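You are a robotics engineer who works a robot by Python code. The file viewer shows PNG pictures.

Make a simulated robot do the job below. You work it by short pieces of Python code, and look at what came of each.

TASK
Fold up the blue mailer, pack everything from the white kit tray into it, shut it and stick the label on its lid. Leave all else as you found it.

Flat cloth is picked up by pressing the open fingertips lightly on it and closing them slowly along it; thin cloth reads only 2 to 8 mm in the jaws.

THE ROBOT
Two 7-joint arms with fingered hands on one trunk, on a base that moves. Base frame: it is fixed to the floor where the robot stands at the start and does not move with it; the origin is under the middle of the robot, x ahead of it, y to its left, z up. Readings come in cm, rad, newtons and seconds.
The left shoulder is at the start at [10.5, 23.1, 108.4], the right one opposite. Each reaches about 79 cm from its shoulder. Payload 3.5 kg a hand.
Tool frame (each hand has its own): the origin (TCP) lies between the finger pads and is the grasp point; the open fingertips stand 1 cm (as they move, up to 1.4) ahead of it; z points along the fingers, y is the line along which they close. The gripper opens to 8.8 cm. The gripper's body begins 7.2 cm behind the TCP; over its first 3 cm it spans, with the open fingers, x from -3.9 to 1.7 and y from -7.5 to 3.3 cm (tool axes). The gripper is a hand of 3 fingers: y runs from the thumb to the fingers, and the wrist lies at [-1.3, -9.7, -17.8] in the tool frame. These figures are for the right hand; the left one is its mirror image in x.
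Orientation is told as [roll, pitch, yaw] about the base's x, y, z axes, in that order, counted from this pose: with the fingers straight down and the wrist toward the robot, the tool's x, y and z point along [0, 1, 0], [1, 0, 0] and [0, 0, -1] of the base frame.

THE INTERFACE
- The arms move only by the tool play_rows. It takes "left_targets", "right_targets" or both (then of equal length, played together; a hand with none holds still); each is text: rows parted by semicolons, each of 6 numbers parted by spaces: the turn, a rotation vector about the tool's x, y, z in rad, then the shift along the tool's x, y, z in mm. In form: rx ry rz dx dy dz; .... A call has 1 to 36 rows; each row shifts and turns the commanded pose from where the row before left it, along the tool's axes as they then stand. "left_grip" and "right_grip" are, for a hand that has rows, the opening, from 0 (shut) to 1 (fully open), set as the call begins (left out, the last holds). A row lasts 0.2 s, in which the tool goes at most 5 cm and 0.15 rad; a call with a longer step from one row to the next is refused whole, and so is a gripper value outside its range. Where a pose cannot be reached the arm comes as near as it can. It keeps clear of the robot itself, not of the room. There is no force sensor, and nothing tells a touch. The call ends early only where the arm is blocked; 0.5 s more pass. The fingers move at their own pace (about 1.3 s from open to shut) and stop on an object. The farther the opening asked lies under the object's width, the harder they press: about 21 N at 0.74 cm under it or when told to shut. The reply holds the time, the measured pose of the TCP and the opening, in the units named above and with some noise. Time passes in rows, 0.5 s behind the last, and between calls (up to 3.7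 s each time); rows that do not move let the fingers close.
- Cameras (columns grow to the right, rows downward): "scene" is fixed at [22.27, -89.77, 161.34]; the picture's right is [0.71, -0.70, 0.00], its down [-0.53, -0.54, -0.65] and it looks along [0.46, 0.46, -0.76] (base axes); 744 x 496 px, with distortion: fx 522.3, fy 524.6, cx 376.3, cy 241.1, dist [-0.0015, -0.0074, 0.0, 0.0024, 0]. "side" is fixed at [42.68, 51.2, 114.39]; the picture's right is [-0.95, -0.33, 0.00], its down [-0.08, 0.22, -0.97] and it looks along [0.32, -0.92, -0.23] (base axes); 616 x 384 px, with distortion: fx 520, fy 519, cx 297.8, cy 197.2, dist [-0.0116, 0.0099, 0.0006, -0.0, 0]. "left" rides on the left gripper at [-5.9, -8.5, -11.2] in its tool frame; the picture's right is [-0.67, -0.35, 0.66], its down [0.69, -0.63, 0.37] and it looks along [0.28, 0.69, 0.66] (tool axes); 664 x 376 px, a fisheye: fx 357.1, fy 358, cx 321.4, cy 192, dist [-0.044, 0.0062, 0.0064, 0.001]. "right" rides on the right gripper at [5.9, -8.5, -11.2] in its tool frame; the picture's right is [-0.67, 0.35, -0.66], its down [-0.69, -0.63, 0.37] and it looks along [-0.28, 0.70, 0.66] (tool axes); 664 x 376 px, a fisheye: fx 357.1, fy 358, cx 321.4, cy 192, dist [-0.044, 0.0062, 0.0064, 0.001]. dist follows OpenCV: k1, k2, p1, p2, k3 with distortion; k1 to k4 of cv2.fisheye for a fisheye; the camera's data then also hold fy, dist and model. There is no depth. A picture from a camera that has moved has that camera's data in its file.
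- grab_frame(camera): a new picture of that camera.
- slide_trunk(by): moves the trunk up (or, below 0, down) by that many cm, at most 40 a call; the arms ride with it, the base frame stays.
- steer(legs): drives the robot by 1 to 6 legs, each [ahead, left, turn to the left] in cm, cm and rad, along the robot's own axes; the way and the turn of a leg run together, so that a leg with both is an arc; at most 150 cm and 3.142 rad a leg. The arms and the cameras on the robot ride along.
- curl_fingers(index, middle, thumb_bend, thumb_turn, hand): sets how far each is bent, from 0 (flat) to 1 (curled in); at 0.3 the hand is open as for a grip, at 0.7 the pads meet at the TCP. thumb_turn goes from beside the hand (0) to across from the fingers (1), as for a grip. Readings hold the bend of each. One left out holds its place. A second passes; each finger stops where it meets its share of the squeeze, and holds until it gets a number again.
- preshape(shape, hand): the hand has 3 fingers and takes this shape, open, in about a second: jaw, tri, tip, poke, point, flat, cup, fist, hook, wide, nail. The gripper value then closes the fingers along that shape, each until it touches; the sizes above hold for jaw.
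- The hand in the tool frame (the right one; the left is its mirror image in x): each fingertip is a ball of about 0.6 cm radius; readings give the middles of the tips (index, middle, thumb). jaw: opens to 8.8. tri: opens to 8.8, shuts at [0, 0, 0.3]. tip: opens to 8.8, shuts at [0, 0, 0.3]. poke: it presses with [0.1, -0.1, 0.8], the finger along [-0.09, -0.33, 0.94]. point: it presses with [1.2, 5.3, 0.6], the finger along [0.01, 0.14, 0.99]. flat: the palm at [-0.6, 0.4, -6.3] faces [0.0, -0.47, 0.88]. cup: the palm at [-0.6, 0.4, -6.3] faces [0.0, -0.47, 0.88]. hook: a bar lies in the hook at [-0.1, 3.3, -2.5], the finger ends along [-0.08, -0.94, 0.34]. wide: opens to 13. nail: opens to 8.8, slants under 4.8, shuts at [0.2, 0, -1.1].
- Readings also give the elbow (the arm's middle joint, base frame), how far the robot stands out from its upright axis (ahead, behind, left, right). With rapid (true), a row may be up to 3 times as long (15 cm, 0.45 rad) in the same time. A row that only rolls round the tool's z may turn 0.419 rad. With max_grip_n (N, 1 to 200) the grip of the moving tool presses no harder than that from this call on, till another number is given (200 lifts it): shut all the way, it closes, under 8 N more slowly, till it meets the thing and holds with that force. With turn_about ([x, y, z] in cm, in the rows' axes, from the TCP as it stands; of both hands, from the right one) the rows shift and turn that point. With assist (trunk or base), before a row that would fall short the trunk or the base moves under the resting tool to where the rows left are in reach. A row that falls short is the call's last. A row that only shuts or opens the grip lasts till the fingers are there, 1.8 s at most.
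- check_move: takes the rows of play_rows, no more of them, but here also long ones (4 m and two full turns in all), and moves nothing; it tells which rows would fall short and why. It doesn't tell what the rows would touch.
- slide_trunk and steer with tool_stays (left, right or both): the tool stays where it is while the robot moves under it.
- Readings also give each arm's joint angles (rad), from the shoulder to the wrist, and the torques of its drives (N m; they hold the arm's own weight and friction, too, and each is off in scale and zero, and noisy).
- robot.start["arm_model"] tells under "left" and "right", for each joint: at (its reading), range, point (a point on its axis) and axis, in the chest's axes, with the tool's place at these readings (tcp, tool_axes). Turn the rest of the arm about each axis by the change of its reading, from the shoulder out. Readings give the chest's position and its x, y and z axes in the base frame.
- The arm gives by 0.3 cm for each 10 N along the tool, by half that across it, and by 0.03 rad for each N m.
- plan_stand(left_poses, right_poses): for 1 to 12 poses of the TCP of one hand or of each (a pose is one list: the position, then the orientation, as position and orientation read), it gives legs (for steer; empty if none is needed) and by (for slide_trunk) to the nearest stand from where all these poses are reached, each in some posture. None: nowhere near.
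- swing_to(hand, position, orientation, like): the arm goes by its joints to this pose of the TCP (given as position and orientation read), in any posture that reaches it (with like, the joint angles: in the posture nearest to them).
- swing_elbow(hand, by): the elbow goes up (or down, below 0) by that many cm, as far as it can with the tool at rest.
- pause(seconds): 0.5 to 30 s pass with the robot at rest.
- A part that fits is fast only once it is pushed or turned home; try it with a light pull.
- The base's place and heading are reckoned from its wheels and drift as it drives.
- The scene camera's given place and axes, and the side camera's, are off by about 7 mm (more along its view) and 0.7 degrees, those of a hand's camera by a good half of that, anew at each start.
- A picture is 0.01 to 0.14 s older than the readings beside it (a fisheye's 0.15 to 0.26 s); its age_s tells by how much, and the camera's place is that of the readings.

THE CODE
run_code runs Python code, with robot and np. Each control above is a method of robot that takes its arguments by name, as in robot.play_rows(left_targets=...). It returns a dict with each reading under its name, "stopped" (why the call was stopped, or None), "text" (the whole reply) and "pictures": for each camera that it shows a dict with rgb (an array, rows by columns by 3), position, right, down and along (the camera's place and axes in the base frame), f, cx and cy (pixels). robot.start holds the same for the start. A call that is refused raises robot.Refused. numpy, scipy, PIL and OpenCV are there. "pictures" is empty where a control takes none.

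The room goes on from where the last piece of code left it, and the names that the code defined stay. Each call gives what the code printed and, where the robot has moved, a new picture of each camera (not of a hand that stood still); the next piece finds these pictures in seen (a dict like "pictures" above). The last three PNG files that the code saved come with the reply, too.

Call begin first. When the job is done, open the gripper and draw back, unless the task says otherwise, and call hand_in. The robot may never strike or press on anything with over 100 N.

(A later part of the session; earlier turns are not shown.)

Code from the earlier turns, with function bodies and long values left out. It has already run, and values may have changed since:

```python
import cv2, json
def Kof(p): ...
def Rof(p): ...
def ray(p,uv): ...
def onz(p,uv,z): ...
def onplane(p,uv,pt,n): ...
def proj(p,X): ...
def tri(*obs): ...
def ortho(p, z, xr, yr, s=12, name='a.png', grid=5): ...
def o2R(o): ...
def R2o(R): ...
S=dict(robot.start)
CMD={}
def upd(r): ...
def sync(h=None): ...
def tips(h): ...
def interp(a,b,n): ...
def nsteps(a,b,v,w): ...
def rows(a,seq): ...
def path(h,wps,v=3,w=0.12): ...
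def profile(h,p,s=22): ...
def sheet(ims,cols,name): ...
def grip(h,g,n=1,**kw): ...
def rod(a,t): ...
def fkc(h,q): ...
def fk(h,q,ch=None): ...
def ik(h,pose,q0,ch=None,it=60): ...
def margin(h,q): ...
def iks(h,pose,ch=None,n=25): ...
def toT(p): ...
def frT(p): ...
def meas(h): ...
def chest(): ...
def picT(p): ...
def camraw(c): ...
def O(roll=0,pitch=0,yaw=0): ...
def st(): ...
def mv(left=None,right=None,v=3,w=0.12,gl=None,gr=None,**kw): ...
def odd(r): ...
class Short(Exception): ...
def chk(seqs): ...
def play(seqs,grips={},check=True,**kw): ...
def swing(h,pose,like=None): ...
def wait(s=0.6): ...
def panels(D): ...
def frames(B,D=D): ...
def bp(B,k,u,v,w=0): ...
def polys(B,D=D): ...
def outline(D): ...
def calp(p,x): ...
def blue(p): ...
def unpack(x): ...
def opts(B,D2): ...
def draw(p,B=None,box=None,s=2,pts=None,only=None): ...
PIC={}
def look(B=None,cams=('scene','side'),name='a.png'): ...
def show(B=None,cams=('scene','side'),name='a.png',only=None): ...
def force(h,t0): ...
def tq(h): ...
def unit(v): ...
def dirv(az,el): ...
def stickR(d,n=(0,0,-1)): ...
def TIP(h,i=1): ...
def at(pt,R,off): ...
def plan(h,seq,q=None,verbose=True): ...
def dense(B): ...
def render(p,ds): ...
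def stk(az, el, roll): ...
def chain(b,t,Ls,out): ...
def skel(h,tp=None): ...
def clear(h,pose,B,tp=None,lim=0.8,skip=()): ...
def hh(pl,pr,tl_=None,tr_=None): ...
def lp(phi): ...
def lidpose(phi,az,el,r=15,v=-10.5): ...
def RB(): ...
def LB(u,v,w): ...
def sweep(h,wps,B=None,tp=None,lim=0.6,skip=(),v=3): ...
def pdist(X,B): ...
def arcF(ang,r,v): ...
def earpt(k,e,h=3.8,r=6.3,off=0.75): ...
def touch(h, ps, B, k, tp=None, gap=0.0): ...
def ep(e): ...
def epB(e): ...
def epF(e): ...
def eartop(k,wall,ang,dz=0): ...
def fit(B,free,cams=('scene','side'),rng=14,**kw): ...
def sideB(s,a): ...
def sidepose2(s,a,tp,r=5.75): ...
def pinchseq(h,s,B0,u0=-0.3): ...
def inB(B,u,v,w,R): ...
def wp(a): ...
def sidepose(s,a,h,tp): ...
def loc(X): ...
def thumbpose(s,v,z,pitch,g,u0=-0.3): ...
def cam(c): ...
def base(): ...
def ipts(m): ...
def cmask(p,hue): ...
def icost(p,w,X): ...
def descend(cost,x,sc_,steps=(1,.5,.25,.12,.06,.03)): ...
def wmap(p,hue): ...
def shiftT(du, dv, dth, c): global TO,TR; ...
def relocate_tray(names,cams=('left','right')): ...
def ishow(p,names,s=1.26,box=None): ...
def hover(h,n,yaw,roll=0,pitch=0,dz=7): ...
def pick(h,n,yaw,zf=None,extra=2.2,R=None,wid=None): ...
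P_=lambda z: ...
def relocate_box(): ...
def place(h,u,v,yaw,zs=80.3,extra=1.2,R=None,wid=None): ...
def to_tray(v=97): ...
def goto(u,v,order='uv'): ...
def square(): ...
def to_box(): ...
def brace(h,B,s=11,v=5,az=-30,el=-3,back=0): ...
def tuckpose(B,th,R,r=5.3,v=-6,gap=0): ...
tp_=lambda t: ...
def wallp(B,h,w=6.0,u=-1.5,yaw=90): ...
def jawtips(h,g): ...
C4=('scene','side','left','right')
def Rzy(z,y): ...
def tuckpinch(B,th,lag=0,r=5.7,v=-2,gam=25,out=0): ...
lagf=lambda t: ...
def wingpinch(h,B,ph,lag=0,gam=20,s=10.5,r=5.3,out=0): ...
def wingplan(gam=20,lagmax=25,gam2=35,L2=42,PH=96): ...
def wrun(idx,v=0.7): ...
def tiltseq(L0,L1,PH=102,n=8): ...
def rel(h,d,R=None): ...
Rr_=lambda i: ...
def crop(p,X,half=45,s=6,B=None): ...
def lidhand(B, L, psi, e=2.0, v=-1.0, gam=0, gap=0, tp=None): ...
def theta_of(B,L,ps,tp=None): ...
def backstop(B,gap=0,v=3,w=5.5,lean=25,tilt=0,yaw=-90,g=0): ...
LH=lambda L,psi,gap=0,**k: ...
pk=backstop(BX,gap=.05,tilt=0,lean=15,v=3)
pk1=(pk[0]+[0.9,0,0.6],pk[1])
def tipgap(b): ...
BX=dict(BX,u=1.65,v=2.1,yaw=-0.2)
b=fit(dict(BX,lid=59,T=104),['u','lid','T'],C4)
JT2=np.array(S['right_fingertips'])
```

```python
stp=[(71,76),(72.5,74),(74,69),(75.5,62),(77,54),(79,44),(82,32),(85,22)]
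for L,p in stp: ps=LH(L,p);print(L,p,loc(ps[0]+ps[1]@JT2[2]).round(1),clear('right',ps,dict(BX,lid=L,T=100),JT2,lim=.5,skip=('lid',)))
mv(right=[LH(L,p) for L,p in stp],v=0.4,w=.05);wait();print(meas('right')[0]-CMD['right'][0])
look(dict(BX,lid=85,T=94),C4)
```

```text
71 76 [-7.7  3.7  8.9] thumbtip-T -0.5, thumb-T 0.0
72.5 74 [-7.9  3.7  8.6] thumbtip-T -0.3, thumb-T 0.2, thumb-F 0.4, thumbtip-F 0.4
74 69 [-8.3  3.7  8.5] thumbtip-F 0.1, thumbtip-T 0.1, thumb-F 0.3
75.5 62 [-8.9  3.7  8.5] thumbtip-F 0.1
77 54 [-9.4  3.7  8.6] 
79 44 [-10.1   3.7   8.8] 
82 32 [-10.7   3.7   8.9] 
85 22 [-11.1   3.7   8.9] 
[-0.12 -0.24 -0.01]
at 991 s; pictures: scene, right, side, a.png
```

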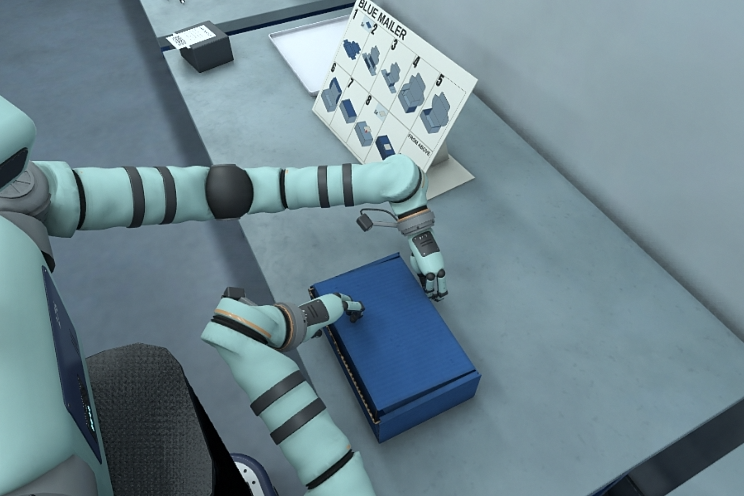

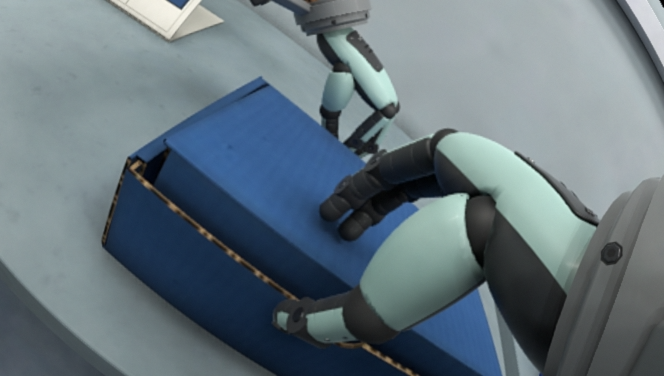

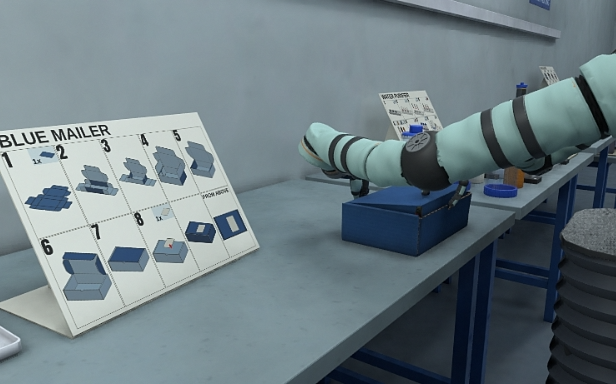

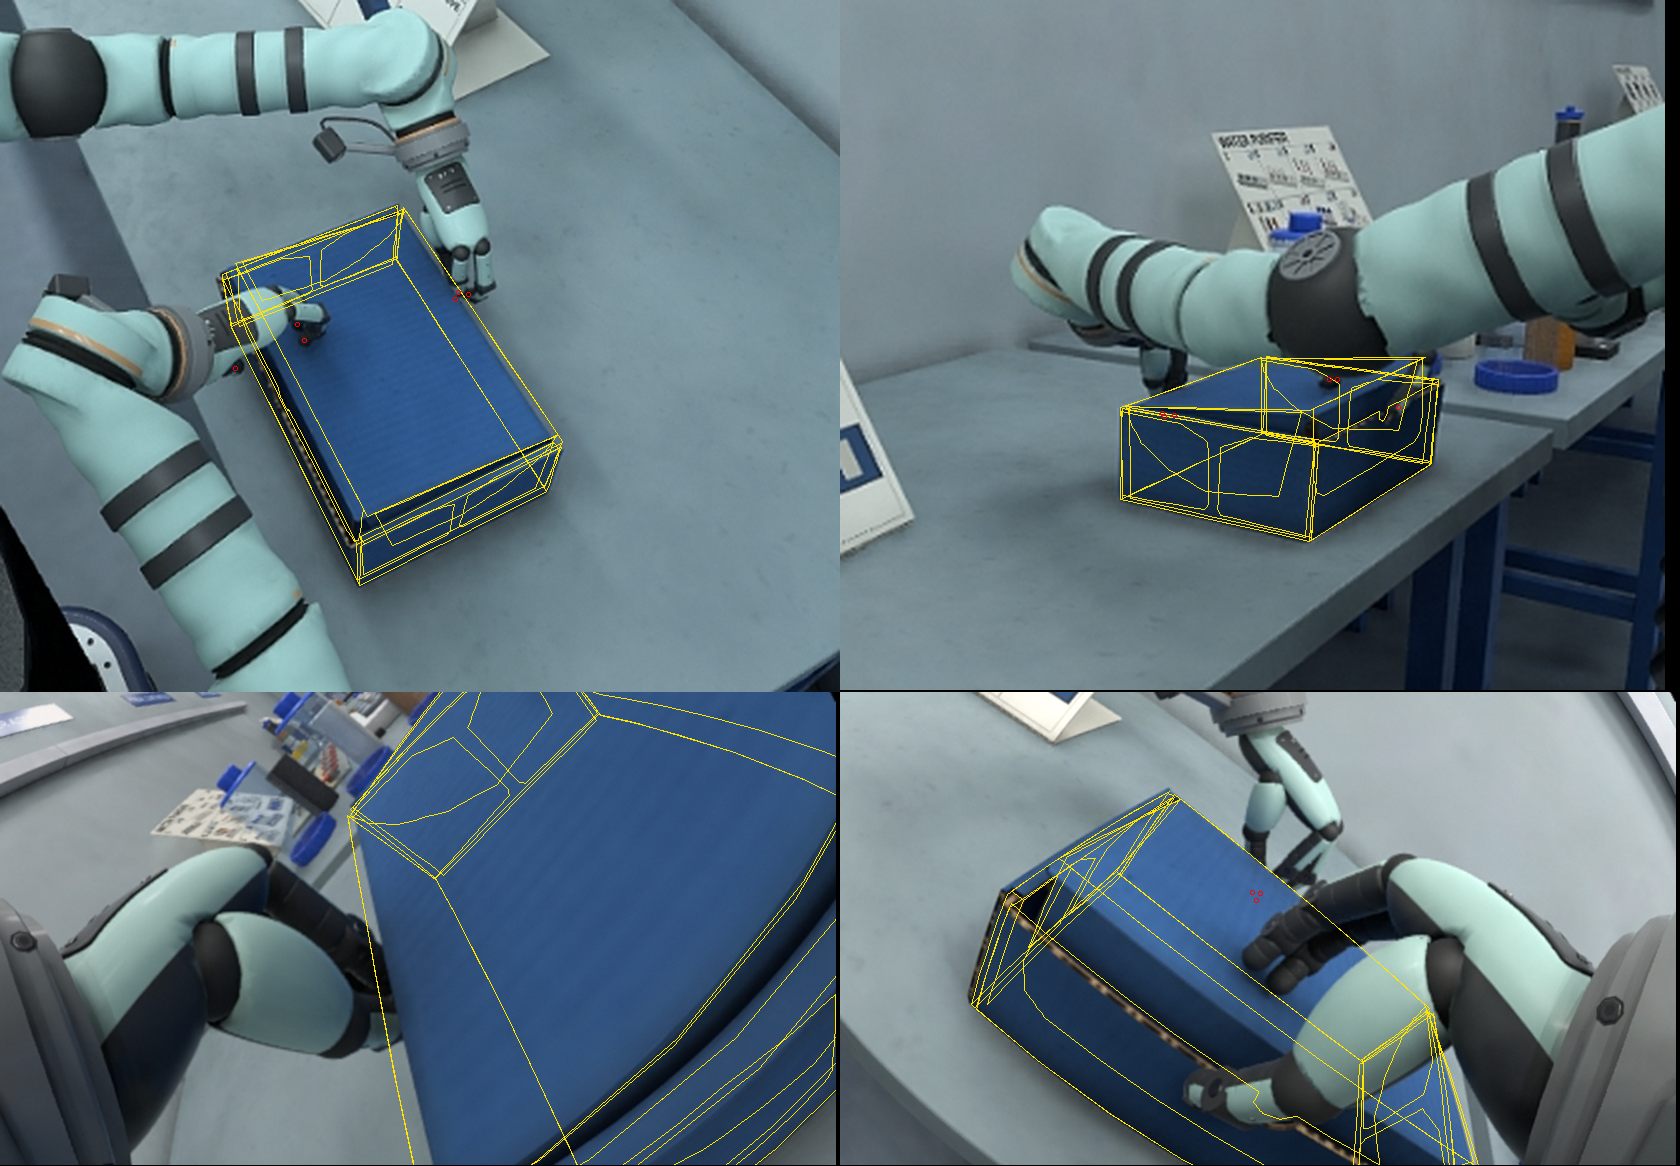

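```python
mv(left=(pk[0]+[0.9,0,0.6],pk[1]),v=0.6);mv(left=[(pk1[0]+[0,3,6],pk1[1]),(pk1[0]+[-5,15,13],pk1[1]),((-8,24,99),O(-10,5,-50))],v=2)
mv(right=LH(87,14),v=0.4,w=.05);wait();t0=tq('right')
for L in(88.5,90,91,92,92.7,93.4,94.1,94.8):
    mv(right=LH(L,14),v=0.3);wait(0.5);f=force('right',t0);print(L,f.round(1),loc(tips('right'))[:,2].round(2),(meas('right')[0]-CMD['right'][0]).round(2))
    if f[2]>9: break
look(dict(BX,lid=L,T=90),C4)
```

```text
88.5 [-0.8 -1.7  0.6] [9.69 9.37 8.59] [ 0.02 -0.06  0.07]
90 [ 1.1 -0.7  0.2] [9.22 8.94 7.95] [ 0.01 -0.19 -0.04]
91 [ 1.2  0.6 -0.8] [9.   8.64 7.61] [-0.11 -0.16 -0.02]
92 [ 0.6 -1.1  0.3] [8.82 8.47 7.33] [-0.11 -0.12  0.05]
92.7 [ 1.  -0.4 -0.2] [8.62 8.33 7.06] [-0.04 -0.16  0.02]
93.4 [2.1 5.5 0.4] [8.44 8.27 6.83] [ 0.08 -0.1   0.03]
94.1 [3.  5.  2.3] [8.47 8.08 6.74] [-0.07 -0.15  0.21]
94.8 [ 1.6 -1.3  7.7] [8.47 8.17 6.67] [-0.14 -0.18  0.38]
at 1016 s; pictures: scene, right, left, side, a.png
```

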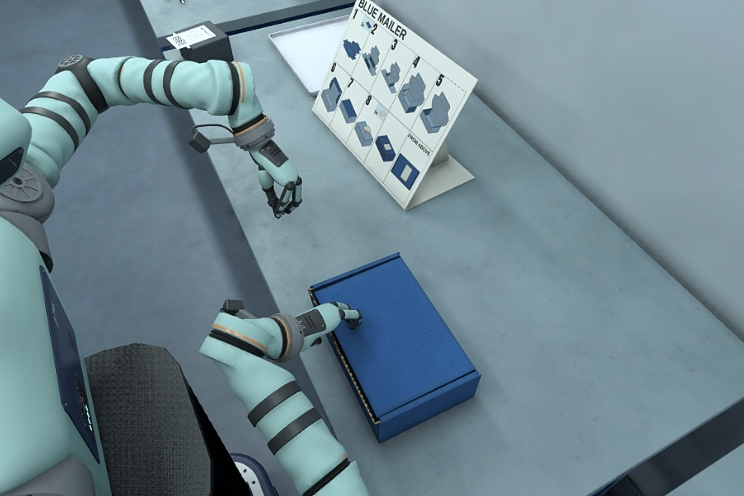

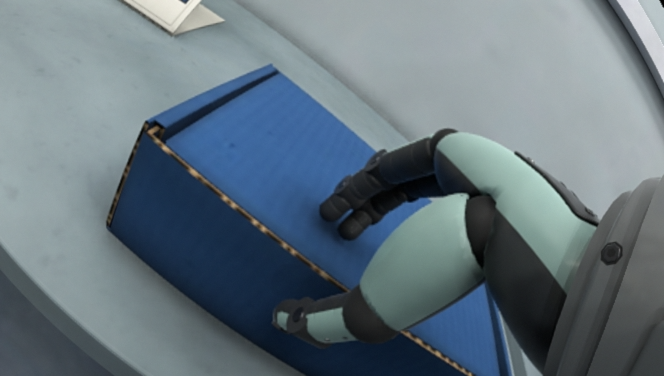

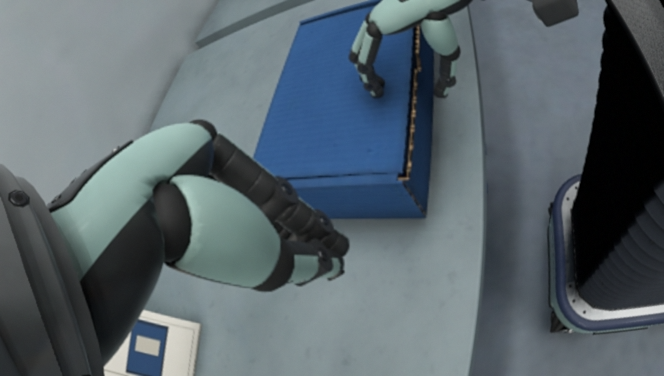

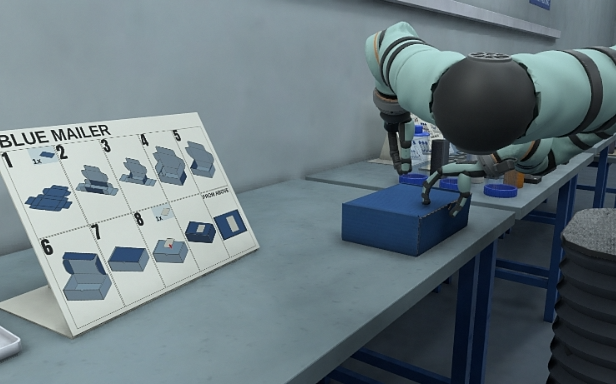

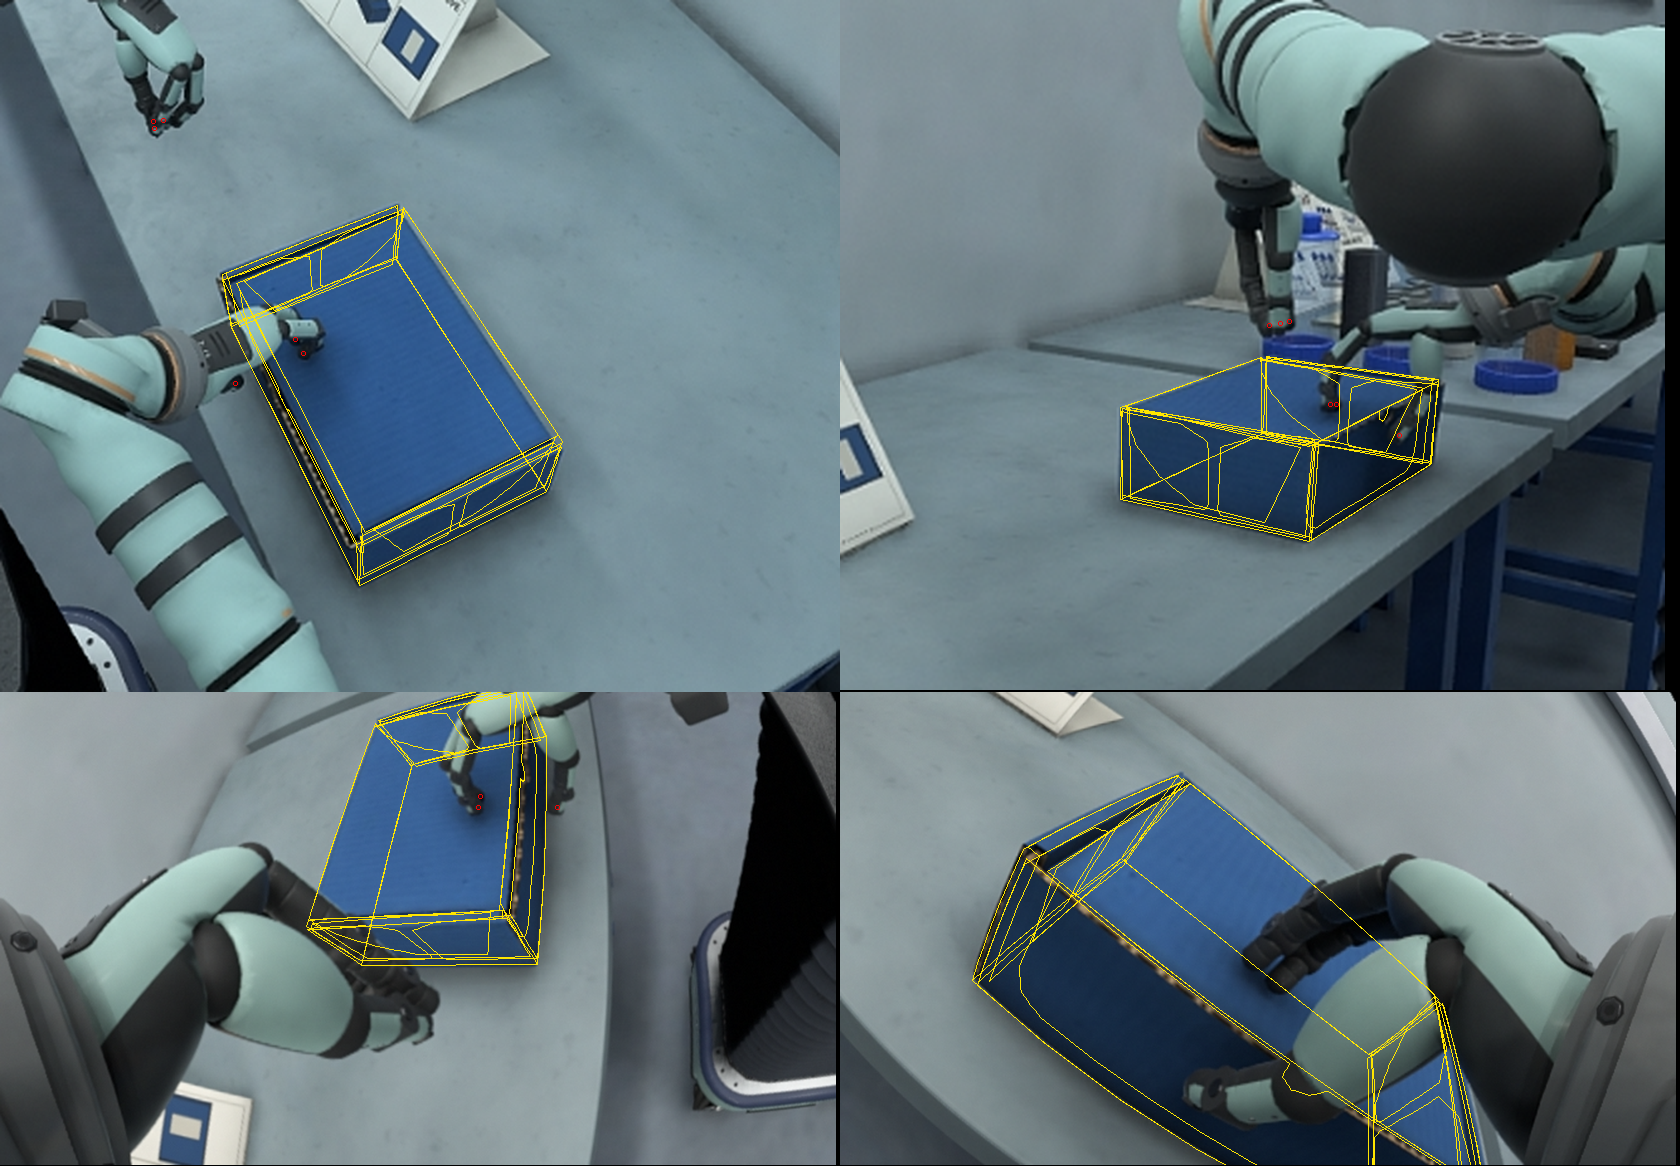

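```python
mv(right=[LH(L,14) for L in(92,89,86)],v=0.3);mv(right=LH(86,14,gap=6),v=1)
mv(right=((-8,-20,99),O(10,5,50)),v=2.5);wait(2)
look(None,C4);b=fit(dict(BX,lid=90,T=90),['u','v','yaw','lid'],C4);show(b,C4)
sheet([crop(PIC['side'],LB(0,3,6),55,5.4),crop(PIC['scene'],LB(0,0,6),100,3),crop(PIC['left'],LB(0,0,6),120,2.5),crop(PIC['right'],LB(0,0,6),120,2.5)],2,'b.png')
```

```text
{'u': 1.58, 'v': 1.98, 'yaw': -0.58, 'lid': 80.48}
at 1030 s; pictures: scene, right, side, a.png, b.png
```

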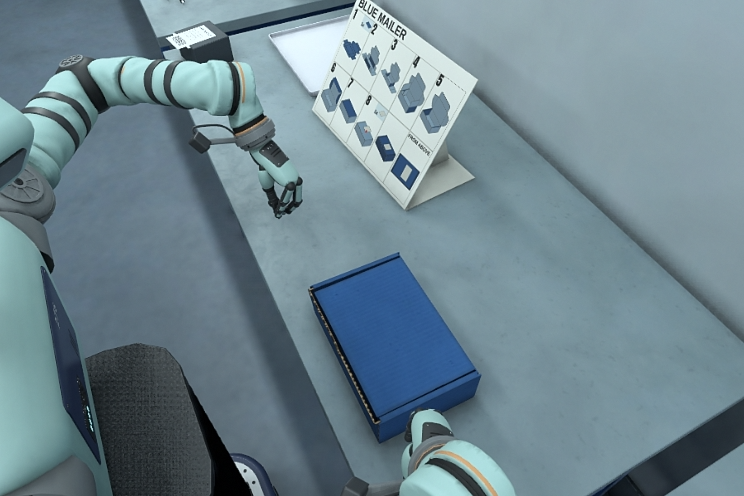

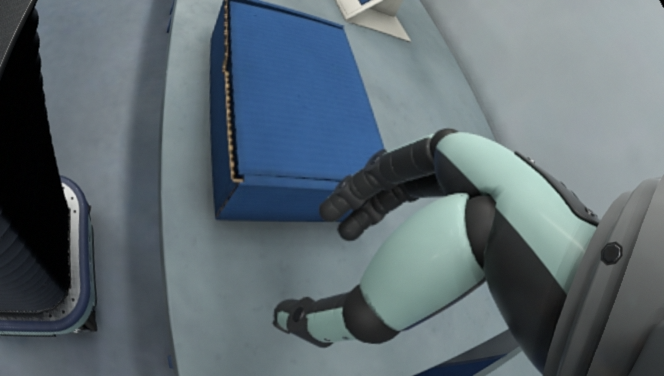

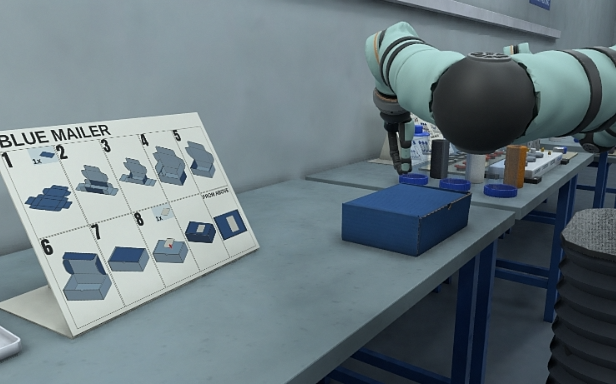

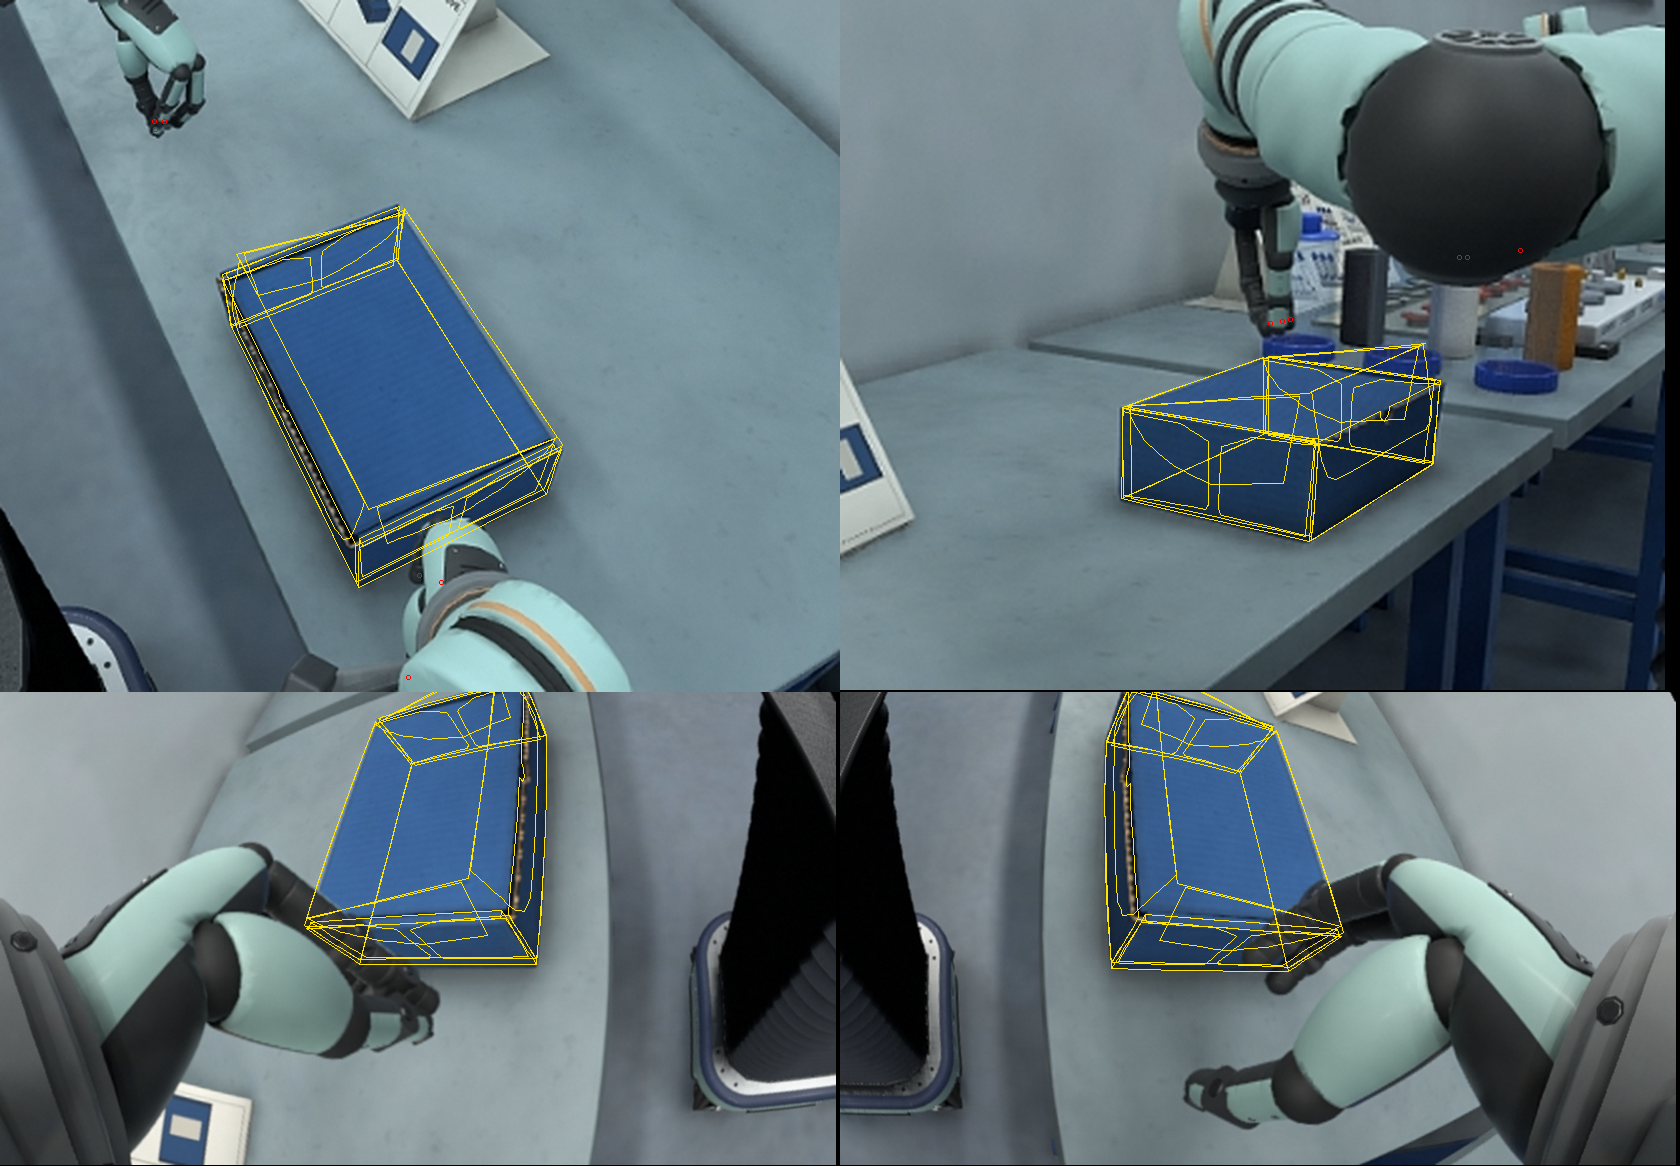

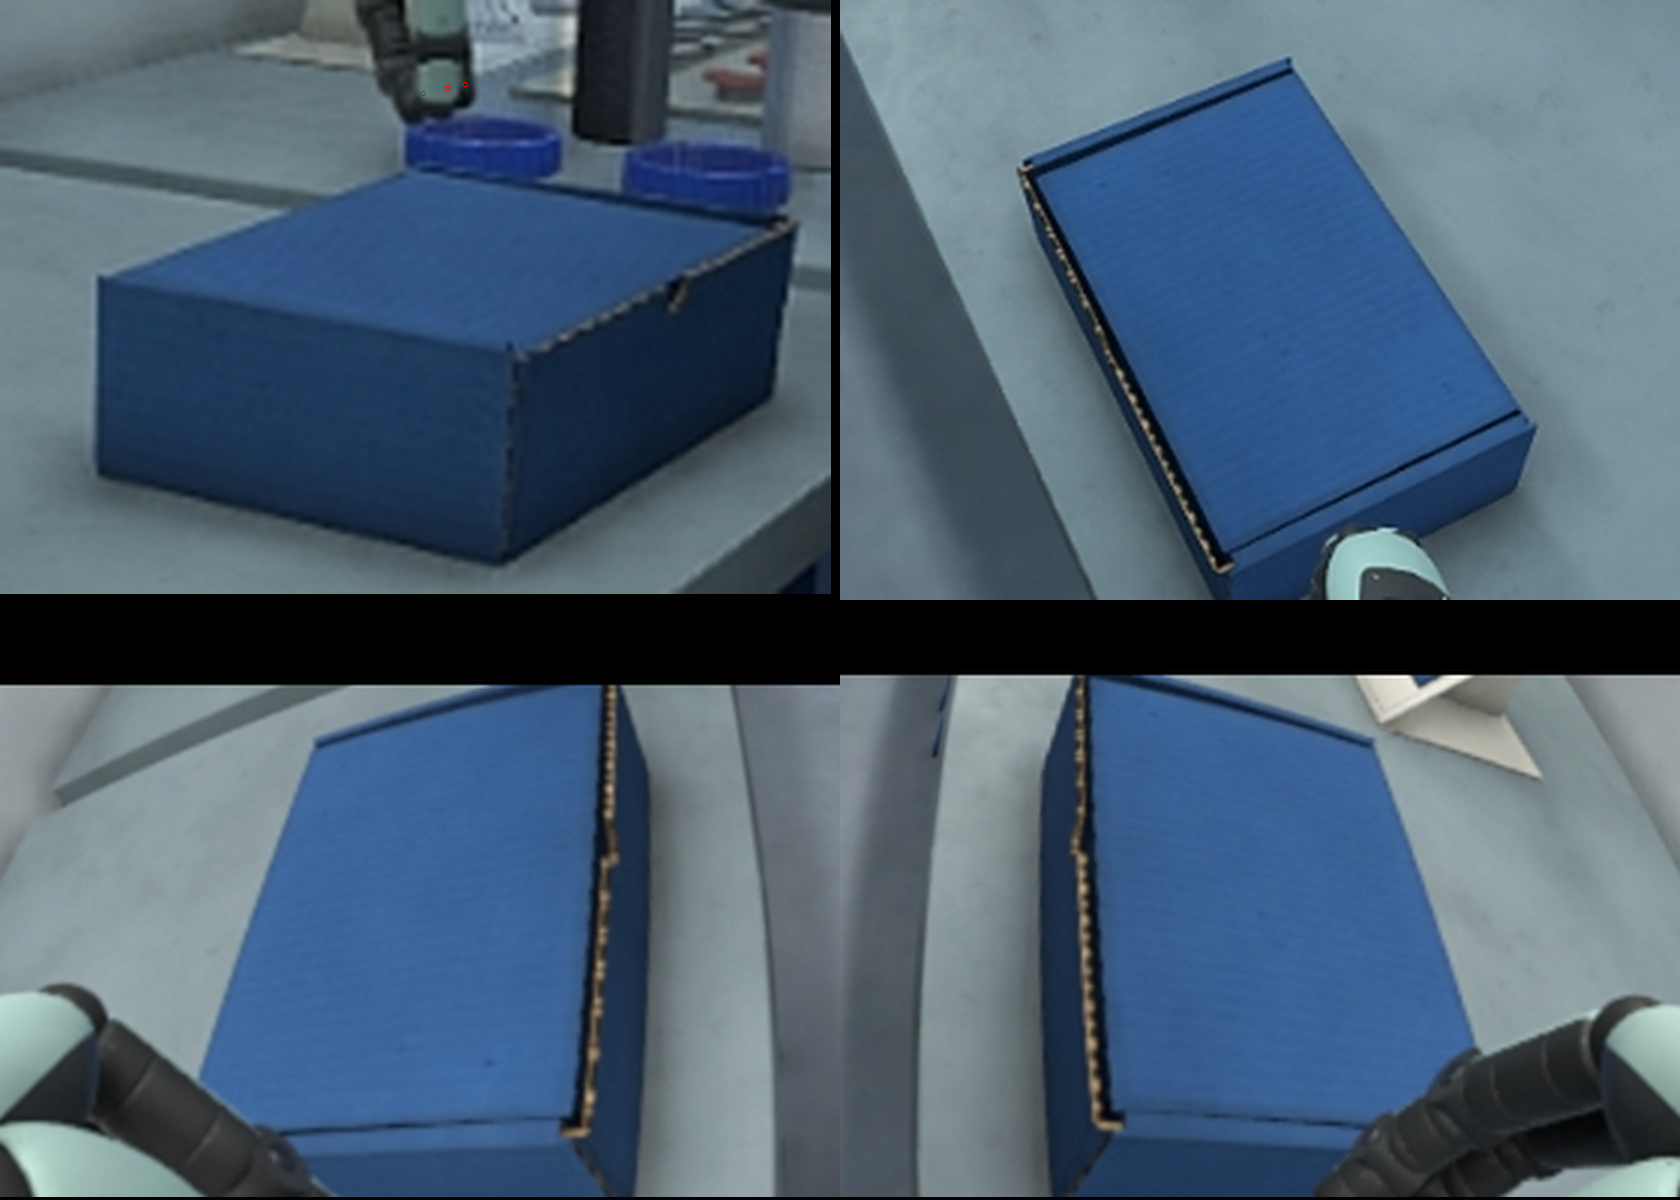

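```python
BX=dict(b,lid=93,T=88,wL=90,wR=90)
BX=fit(BX,['u','v','yaw'],('scene','left','right'));print(BX)
mv(left=((-10,22,103),O(0,5,-40)),right=((-10,-18,103),O(0,5,40)),gl=1,gr=1,max_grip_n=200)
goto(-54,2,'u');square();goto(-54,112,'v')
print(meas('left')[0],meas('right')[0])
mv(left=((-6,123,99),O(0,0,-45)),right=((-6,93,99),O(0,0,45)));wait()
look(None,C4);LABV=[PIC['left'],PIC['right']]
```

```text
{'u': 1.58, 'v': 2.1, 'yaw': -0.46}
{'u': 1.58, 'v': 2.1, 'z': 80.2, 'yaw': -0.46, 'F': 89, 'B': 87.48, 'lid': 93, 'wR': 90, 'eBR': 90, 'eFR': 90, 'eBL': 90, 'eFL': 90, 'sL': 90, 'tL': 90, 'iL': 90, 'sR': 90, 'tR': 90, 'iR': 90, 'wL': 90, 'T': 88}
base [-53.47   2.13   0.04]
base [-54.27 110.17  -0.01]
[-14.62 129.05 102.71] [-16.58  88.75 103.01]
at 1047 s; pictures: scene, right, left, side, a.png
```

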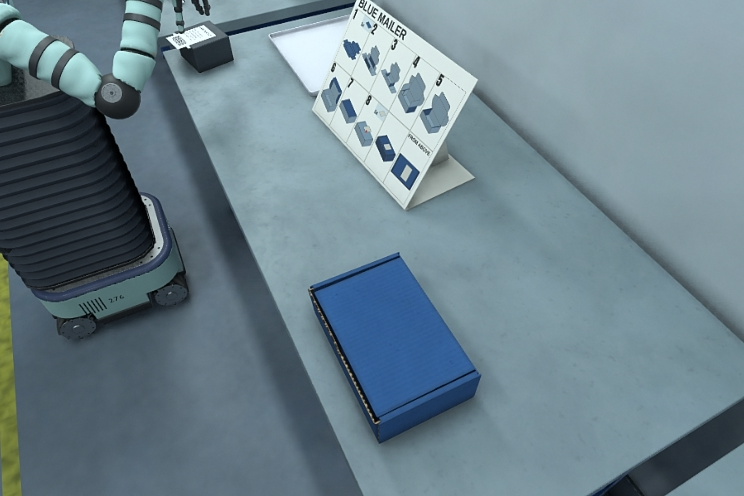

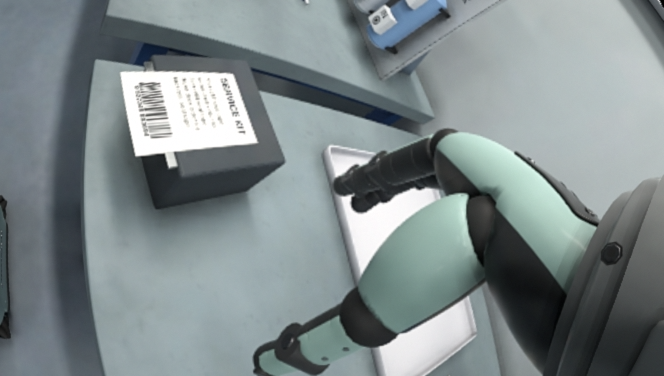

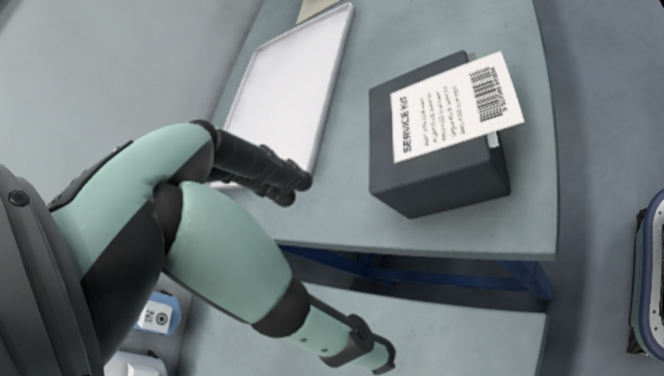

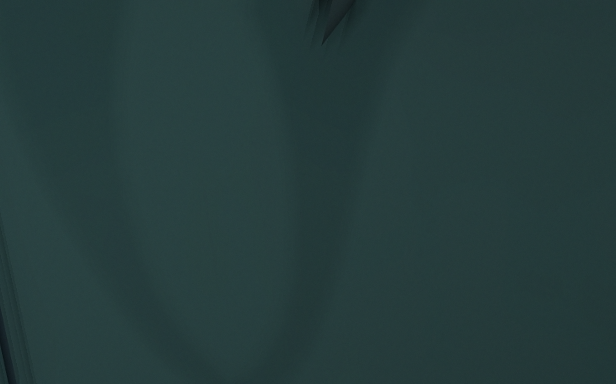

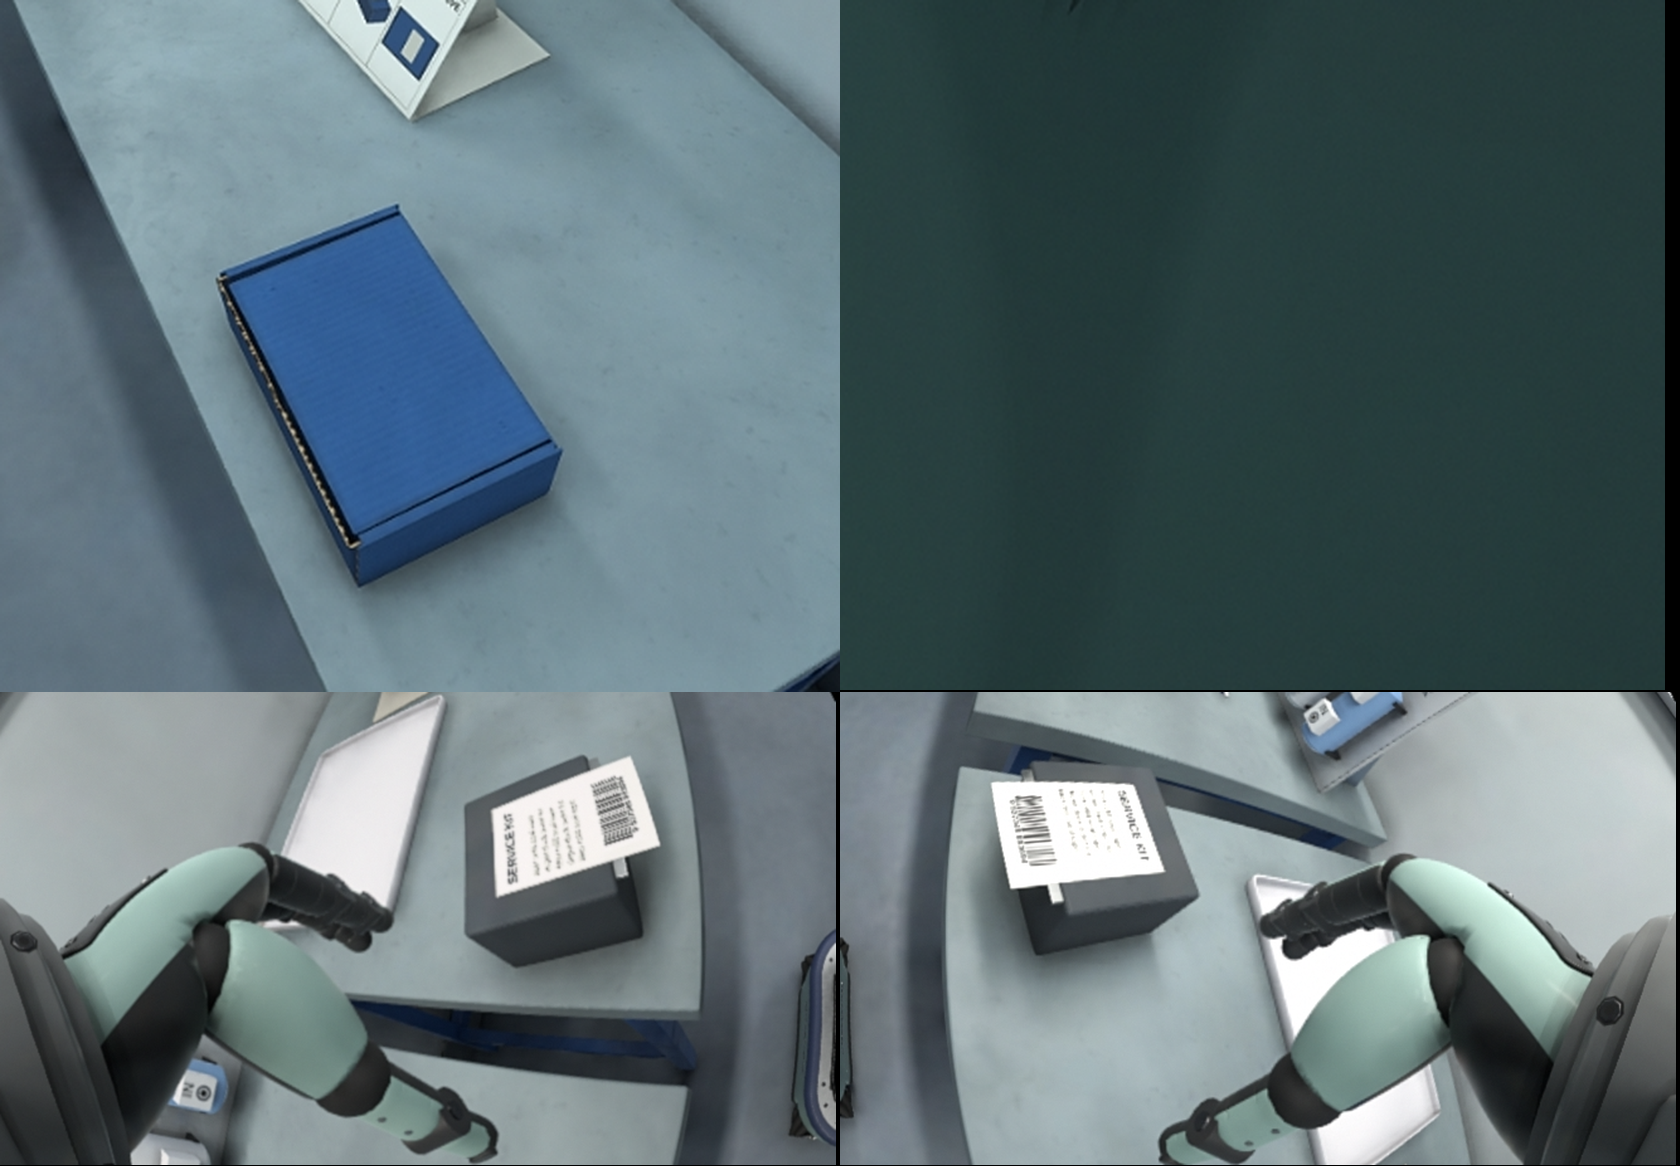

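```python
def refine(p,uv):
    g=cv2.cvtColor(np.asarray(p['rgb']),cv2.COLOR_RGB2GRAY).astype(np.float32)
    c=np.array(uv,np.float32).reshape(-1,1,2);cv2.cornerSubPix(g,c,(4,4),(-1,-1),(cv2.TERM_CRITERIA_EPS+cv2.TERM_CRITERIA_MAX_ITER,40,.01));return c.reshape(-1,2)
cl=refine(LABV[0],[(501,51),(523.5,122.5),(394.5,163),(390,93)]);cr=refine(LABV[1],[(136,156),(121,71.5),(234,73),(257.5,142.5)]);print(cl,cr)
def tri2(obs):
    A=np.zeros((3,3));bb=np.zeros(3);ds=[]
    for p,uv in obs:
        d=unit(np.array(ray(p,np.array(uv,float))).reshape(-1)[-3:]);M=np.eye(3)-np.outer(d,d);A+=M;bb+=M@p['position'];ds.append((M,p['position']))
    X=np.linalg.solve(A,bb);return X,max(np.linalg.norm(M@(X-o)) for M,o in ds)
sheet([draw(LABV[0],None,(350,30,550,230),4),draw(LABV[1],None,(100,30,300,230),4)],2,'a.png')
```

```text
[[500.    50.48]
 [523.93 121.48]
 [393.92 162.67]
 [390.    93.2 ]] [[135.26 156.08]
 [119.57  71.77]
 [232.67  73.49]
 [257.44 142.4 ]]
at 1047 s; pictures: a.png
```

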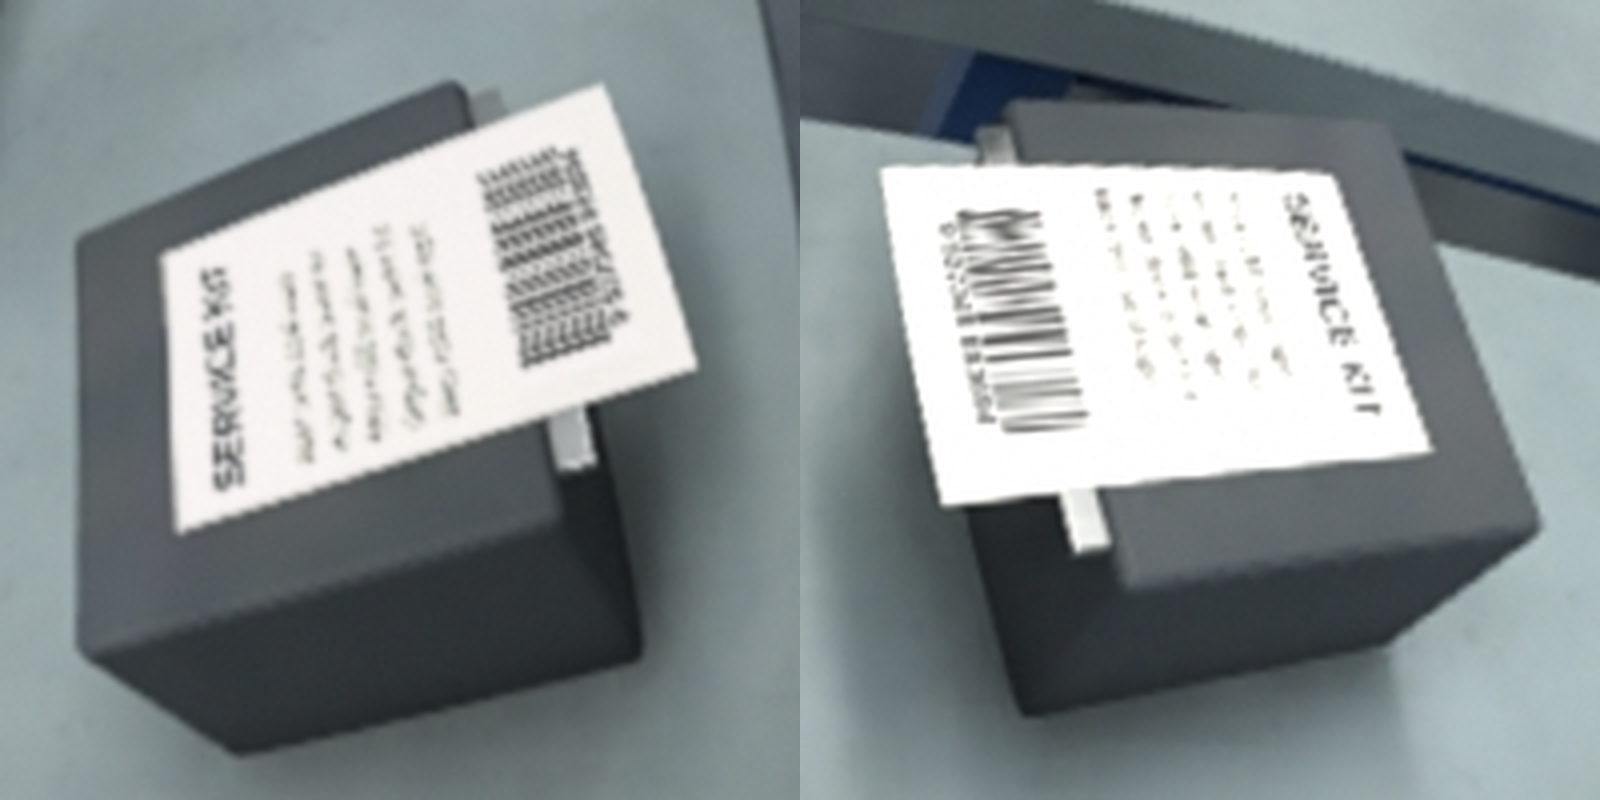

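```python
px=lambda x,y,o:(o[0]+x/4-.5,o[1]+y/4-.5)
oL=(350,30);oR=(100-200,30)
cl=[px(603,85,oL),px(698,368,oL),px(178,535,oL),px(161,255,oL)]
cr=[px(942,506,oR),px(880,168,oR),px(1335,174,oR),px(1433,451,oR)]
LC=[]
for a_,b_ in zip(cl,cr):
    X,e=tri((LABV[0],a_),(LABV[1],b_));LC.append(X);print(X.round(2),e)
LC=np.array(LC);print([np.linalg.norm(LC[i]-LC[(i+1)%4]).round(2) for i in range(4)],np.degrees(np.arctan2(*((LC[2]+LC[3]-LC[0]-LC[1])[[1,0]]))))
for nm,a_,b_ in[('bar front R',px(500,92,oL),px(1075,550,oR)),('bar front L',px(596,462,oL),px(978,128,oR)),('top front R',px(458,80,oL),px(1122,588,oR)),('top front L',px(558,520,oL),px(1008,100,oR)),('top back R',px(78,240,oL),px(1540,530,oR)),('top back L',px(80,652,oL),px(1390,120,oR))]:
    print(nm,*tri((LABV[0],a_),(LABV[1],b_)))
print('base front L',onz(LABV[0],px(642,655,oL),80),'base front R',onz(LABV[1],px(1025,716,oR),80),'table edge',onz(LABV[0],(555,200),80),onz(LABV[1],(83,200),80))
```

```text
[-10.19 102.94  87.68] [0.03, 0.03]
[-11.8  110.36  87.73] [0.0, 0.0]
[ -0.6  112.81  87.69] [0.05, 0.05]
[  0.99 105.33  87.75] [0.02, 0.02]
[np.float64(7.6), np.float64(11.47), np.float64(7.65), np.float64(11.43)] 12.182326221025766
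bar front R [ -7.57 102.34  87.49] [0.03, 0.03]
bar front L [ -9.67 112.03  87.58] [0.03, 0.03]
top front R [ -6.58 101.67  87.45] [0.04, 0.04]
top front L [ -8.94 113.1   87.49] [0.0, 0.0]
top back R [  3.98 103.87  87.36] [0.05, 0.05]
top back L [  1.43 115.3   87.59] [0.03, 0.03]
base front L [ -8.83 112.84  80.  ] base front R [ -6.35 101.77  80.  ] table edge [-13.23 113.62  80.  ] [-13.42 102.38  80.  ]
at 1047 s; pictures: none, as the robot has not moved
```

```python
ax=unit((LC[2]+LC[3]-LC[0]-LC[1])*[1,1,0]);LF=(LC[0]+LC[1])/2;UP=np.array([0,0,1.])
def labpose(pt,ax,pitch,back=0):
    p=np.radians(pitch);R=Rzy(ax*np.cos(p)-UP*np.sin(p),UP*np.cos(p)+ax*np.sin(p));return at(pt-ax*back,R,[-0.1,-0.03,0.3])
GP=LF+1.25*ax
r=upd(robot.slide_trunk(by=-7.0));sync();print(chest()[0],meas('left')[0],meas('right')[0])
for pit in(0,8,15):
    ps=labpose(GP,ax,pit);wp_=[((-14,92,97),O(0,-40,30)),labpose(GP+[0,0,1],ax,pit,7),labpose(GP,ax,pit,4),ps,labpose(GP+[0,0,1],ax,pit,3),labpose(GP+[0,0,8],ax,pit,5)]
    print(pit,(ps[0]+ps[1]@[-1.3,-9.7,-17.8]).round(1),chk({'right':path('right',wp_)})[1][:260]);plan('right',path('right',wp_))
    print('  ',[c for c in sweep('right',wp_,lim=3,skip=('table',))][:4])
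```

```text
[-49.35 110.38 106.49] [ -5.99 122.64  92.07] [-6.   92.78 92.08]
0 [-27.2 101.9  78. ] right hand would fall short: row 4, 5, 6, 7, 8, 9, 10, 11, 12, 13, 14, 15 (row 4: joint 4 at its end (1 is at the shoulder); short by 0.6 cm and 0.052 rad; another posture of the arm reaches the last pose; with assist the robot looks for a place from which the
ik fail at 3 of 24 0.06 [ 0.53  1.14 -0.    2.48  1.48 -1.32  0.79]
   [(7, 'cam-torso 1.5'), (8, 'cam-torso 0.8'), (9, 'cam-torso 0.5, wrist-torso 0.7'), (10, 'wrist-torso -1.8, cam-torso 0.4')]
8 [-28.4 101.7  80.6] right hand would fall short: row 4, 5, 6, 7, 8, 9, 10, 11, 12, 13, 14 (row 4: joint 4 at its end (1 is at the shoulder); short by 0.6 cm and 0.052 rad; another posture of the arm reaches the last pose; with assist the robot looks for a place from which the row
ik fail at 3 of 23 0.06 [ 0.53  1.14 -0.    2.48  1.48 -1.32  0.79]
   [(7, 'cam-torso 1.3'), (8, 'cam-torso 0.7, wrist-torso 2.3'), (9, 'wrist-torso -0.4, cam-torso 0.3'), (10, 'wrist-torso -3.2, cam-torso 0.2')]
15 [-29.1 101.5  83. ] right hand would fall short: row 4, 5, 6, 7, 8, 9, 10, 11, 12, 13 (row 4: joint 4 at its end (1 is at the shoulder); short by 0.6 cm and 0.052 rad; another posture of the arm reaches the last pose; with assist the robot looks for a place from which the rows ar
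ik fail at 3 of 22 0.06 [ 0.53  1.14 -0.    2.48  1.48 -1.32  0.79]
   [(7, 'cam-torso 1.2'), (8, 'cam-torso 0.5, wrist-torso 1.4'), (9, 'wrist-torso -1.9, cam-torso 0.1'), (10, 'wrist-torso -5.0, cam-torso -0.1')]
at 1052 s; pictures: scene, right, left, side
```

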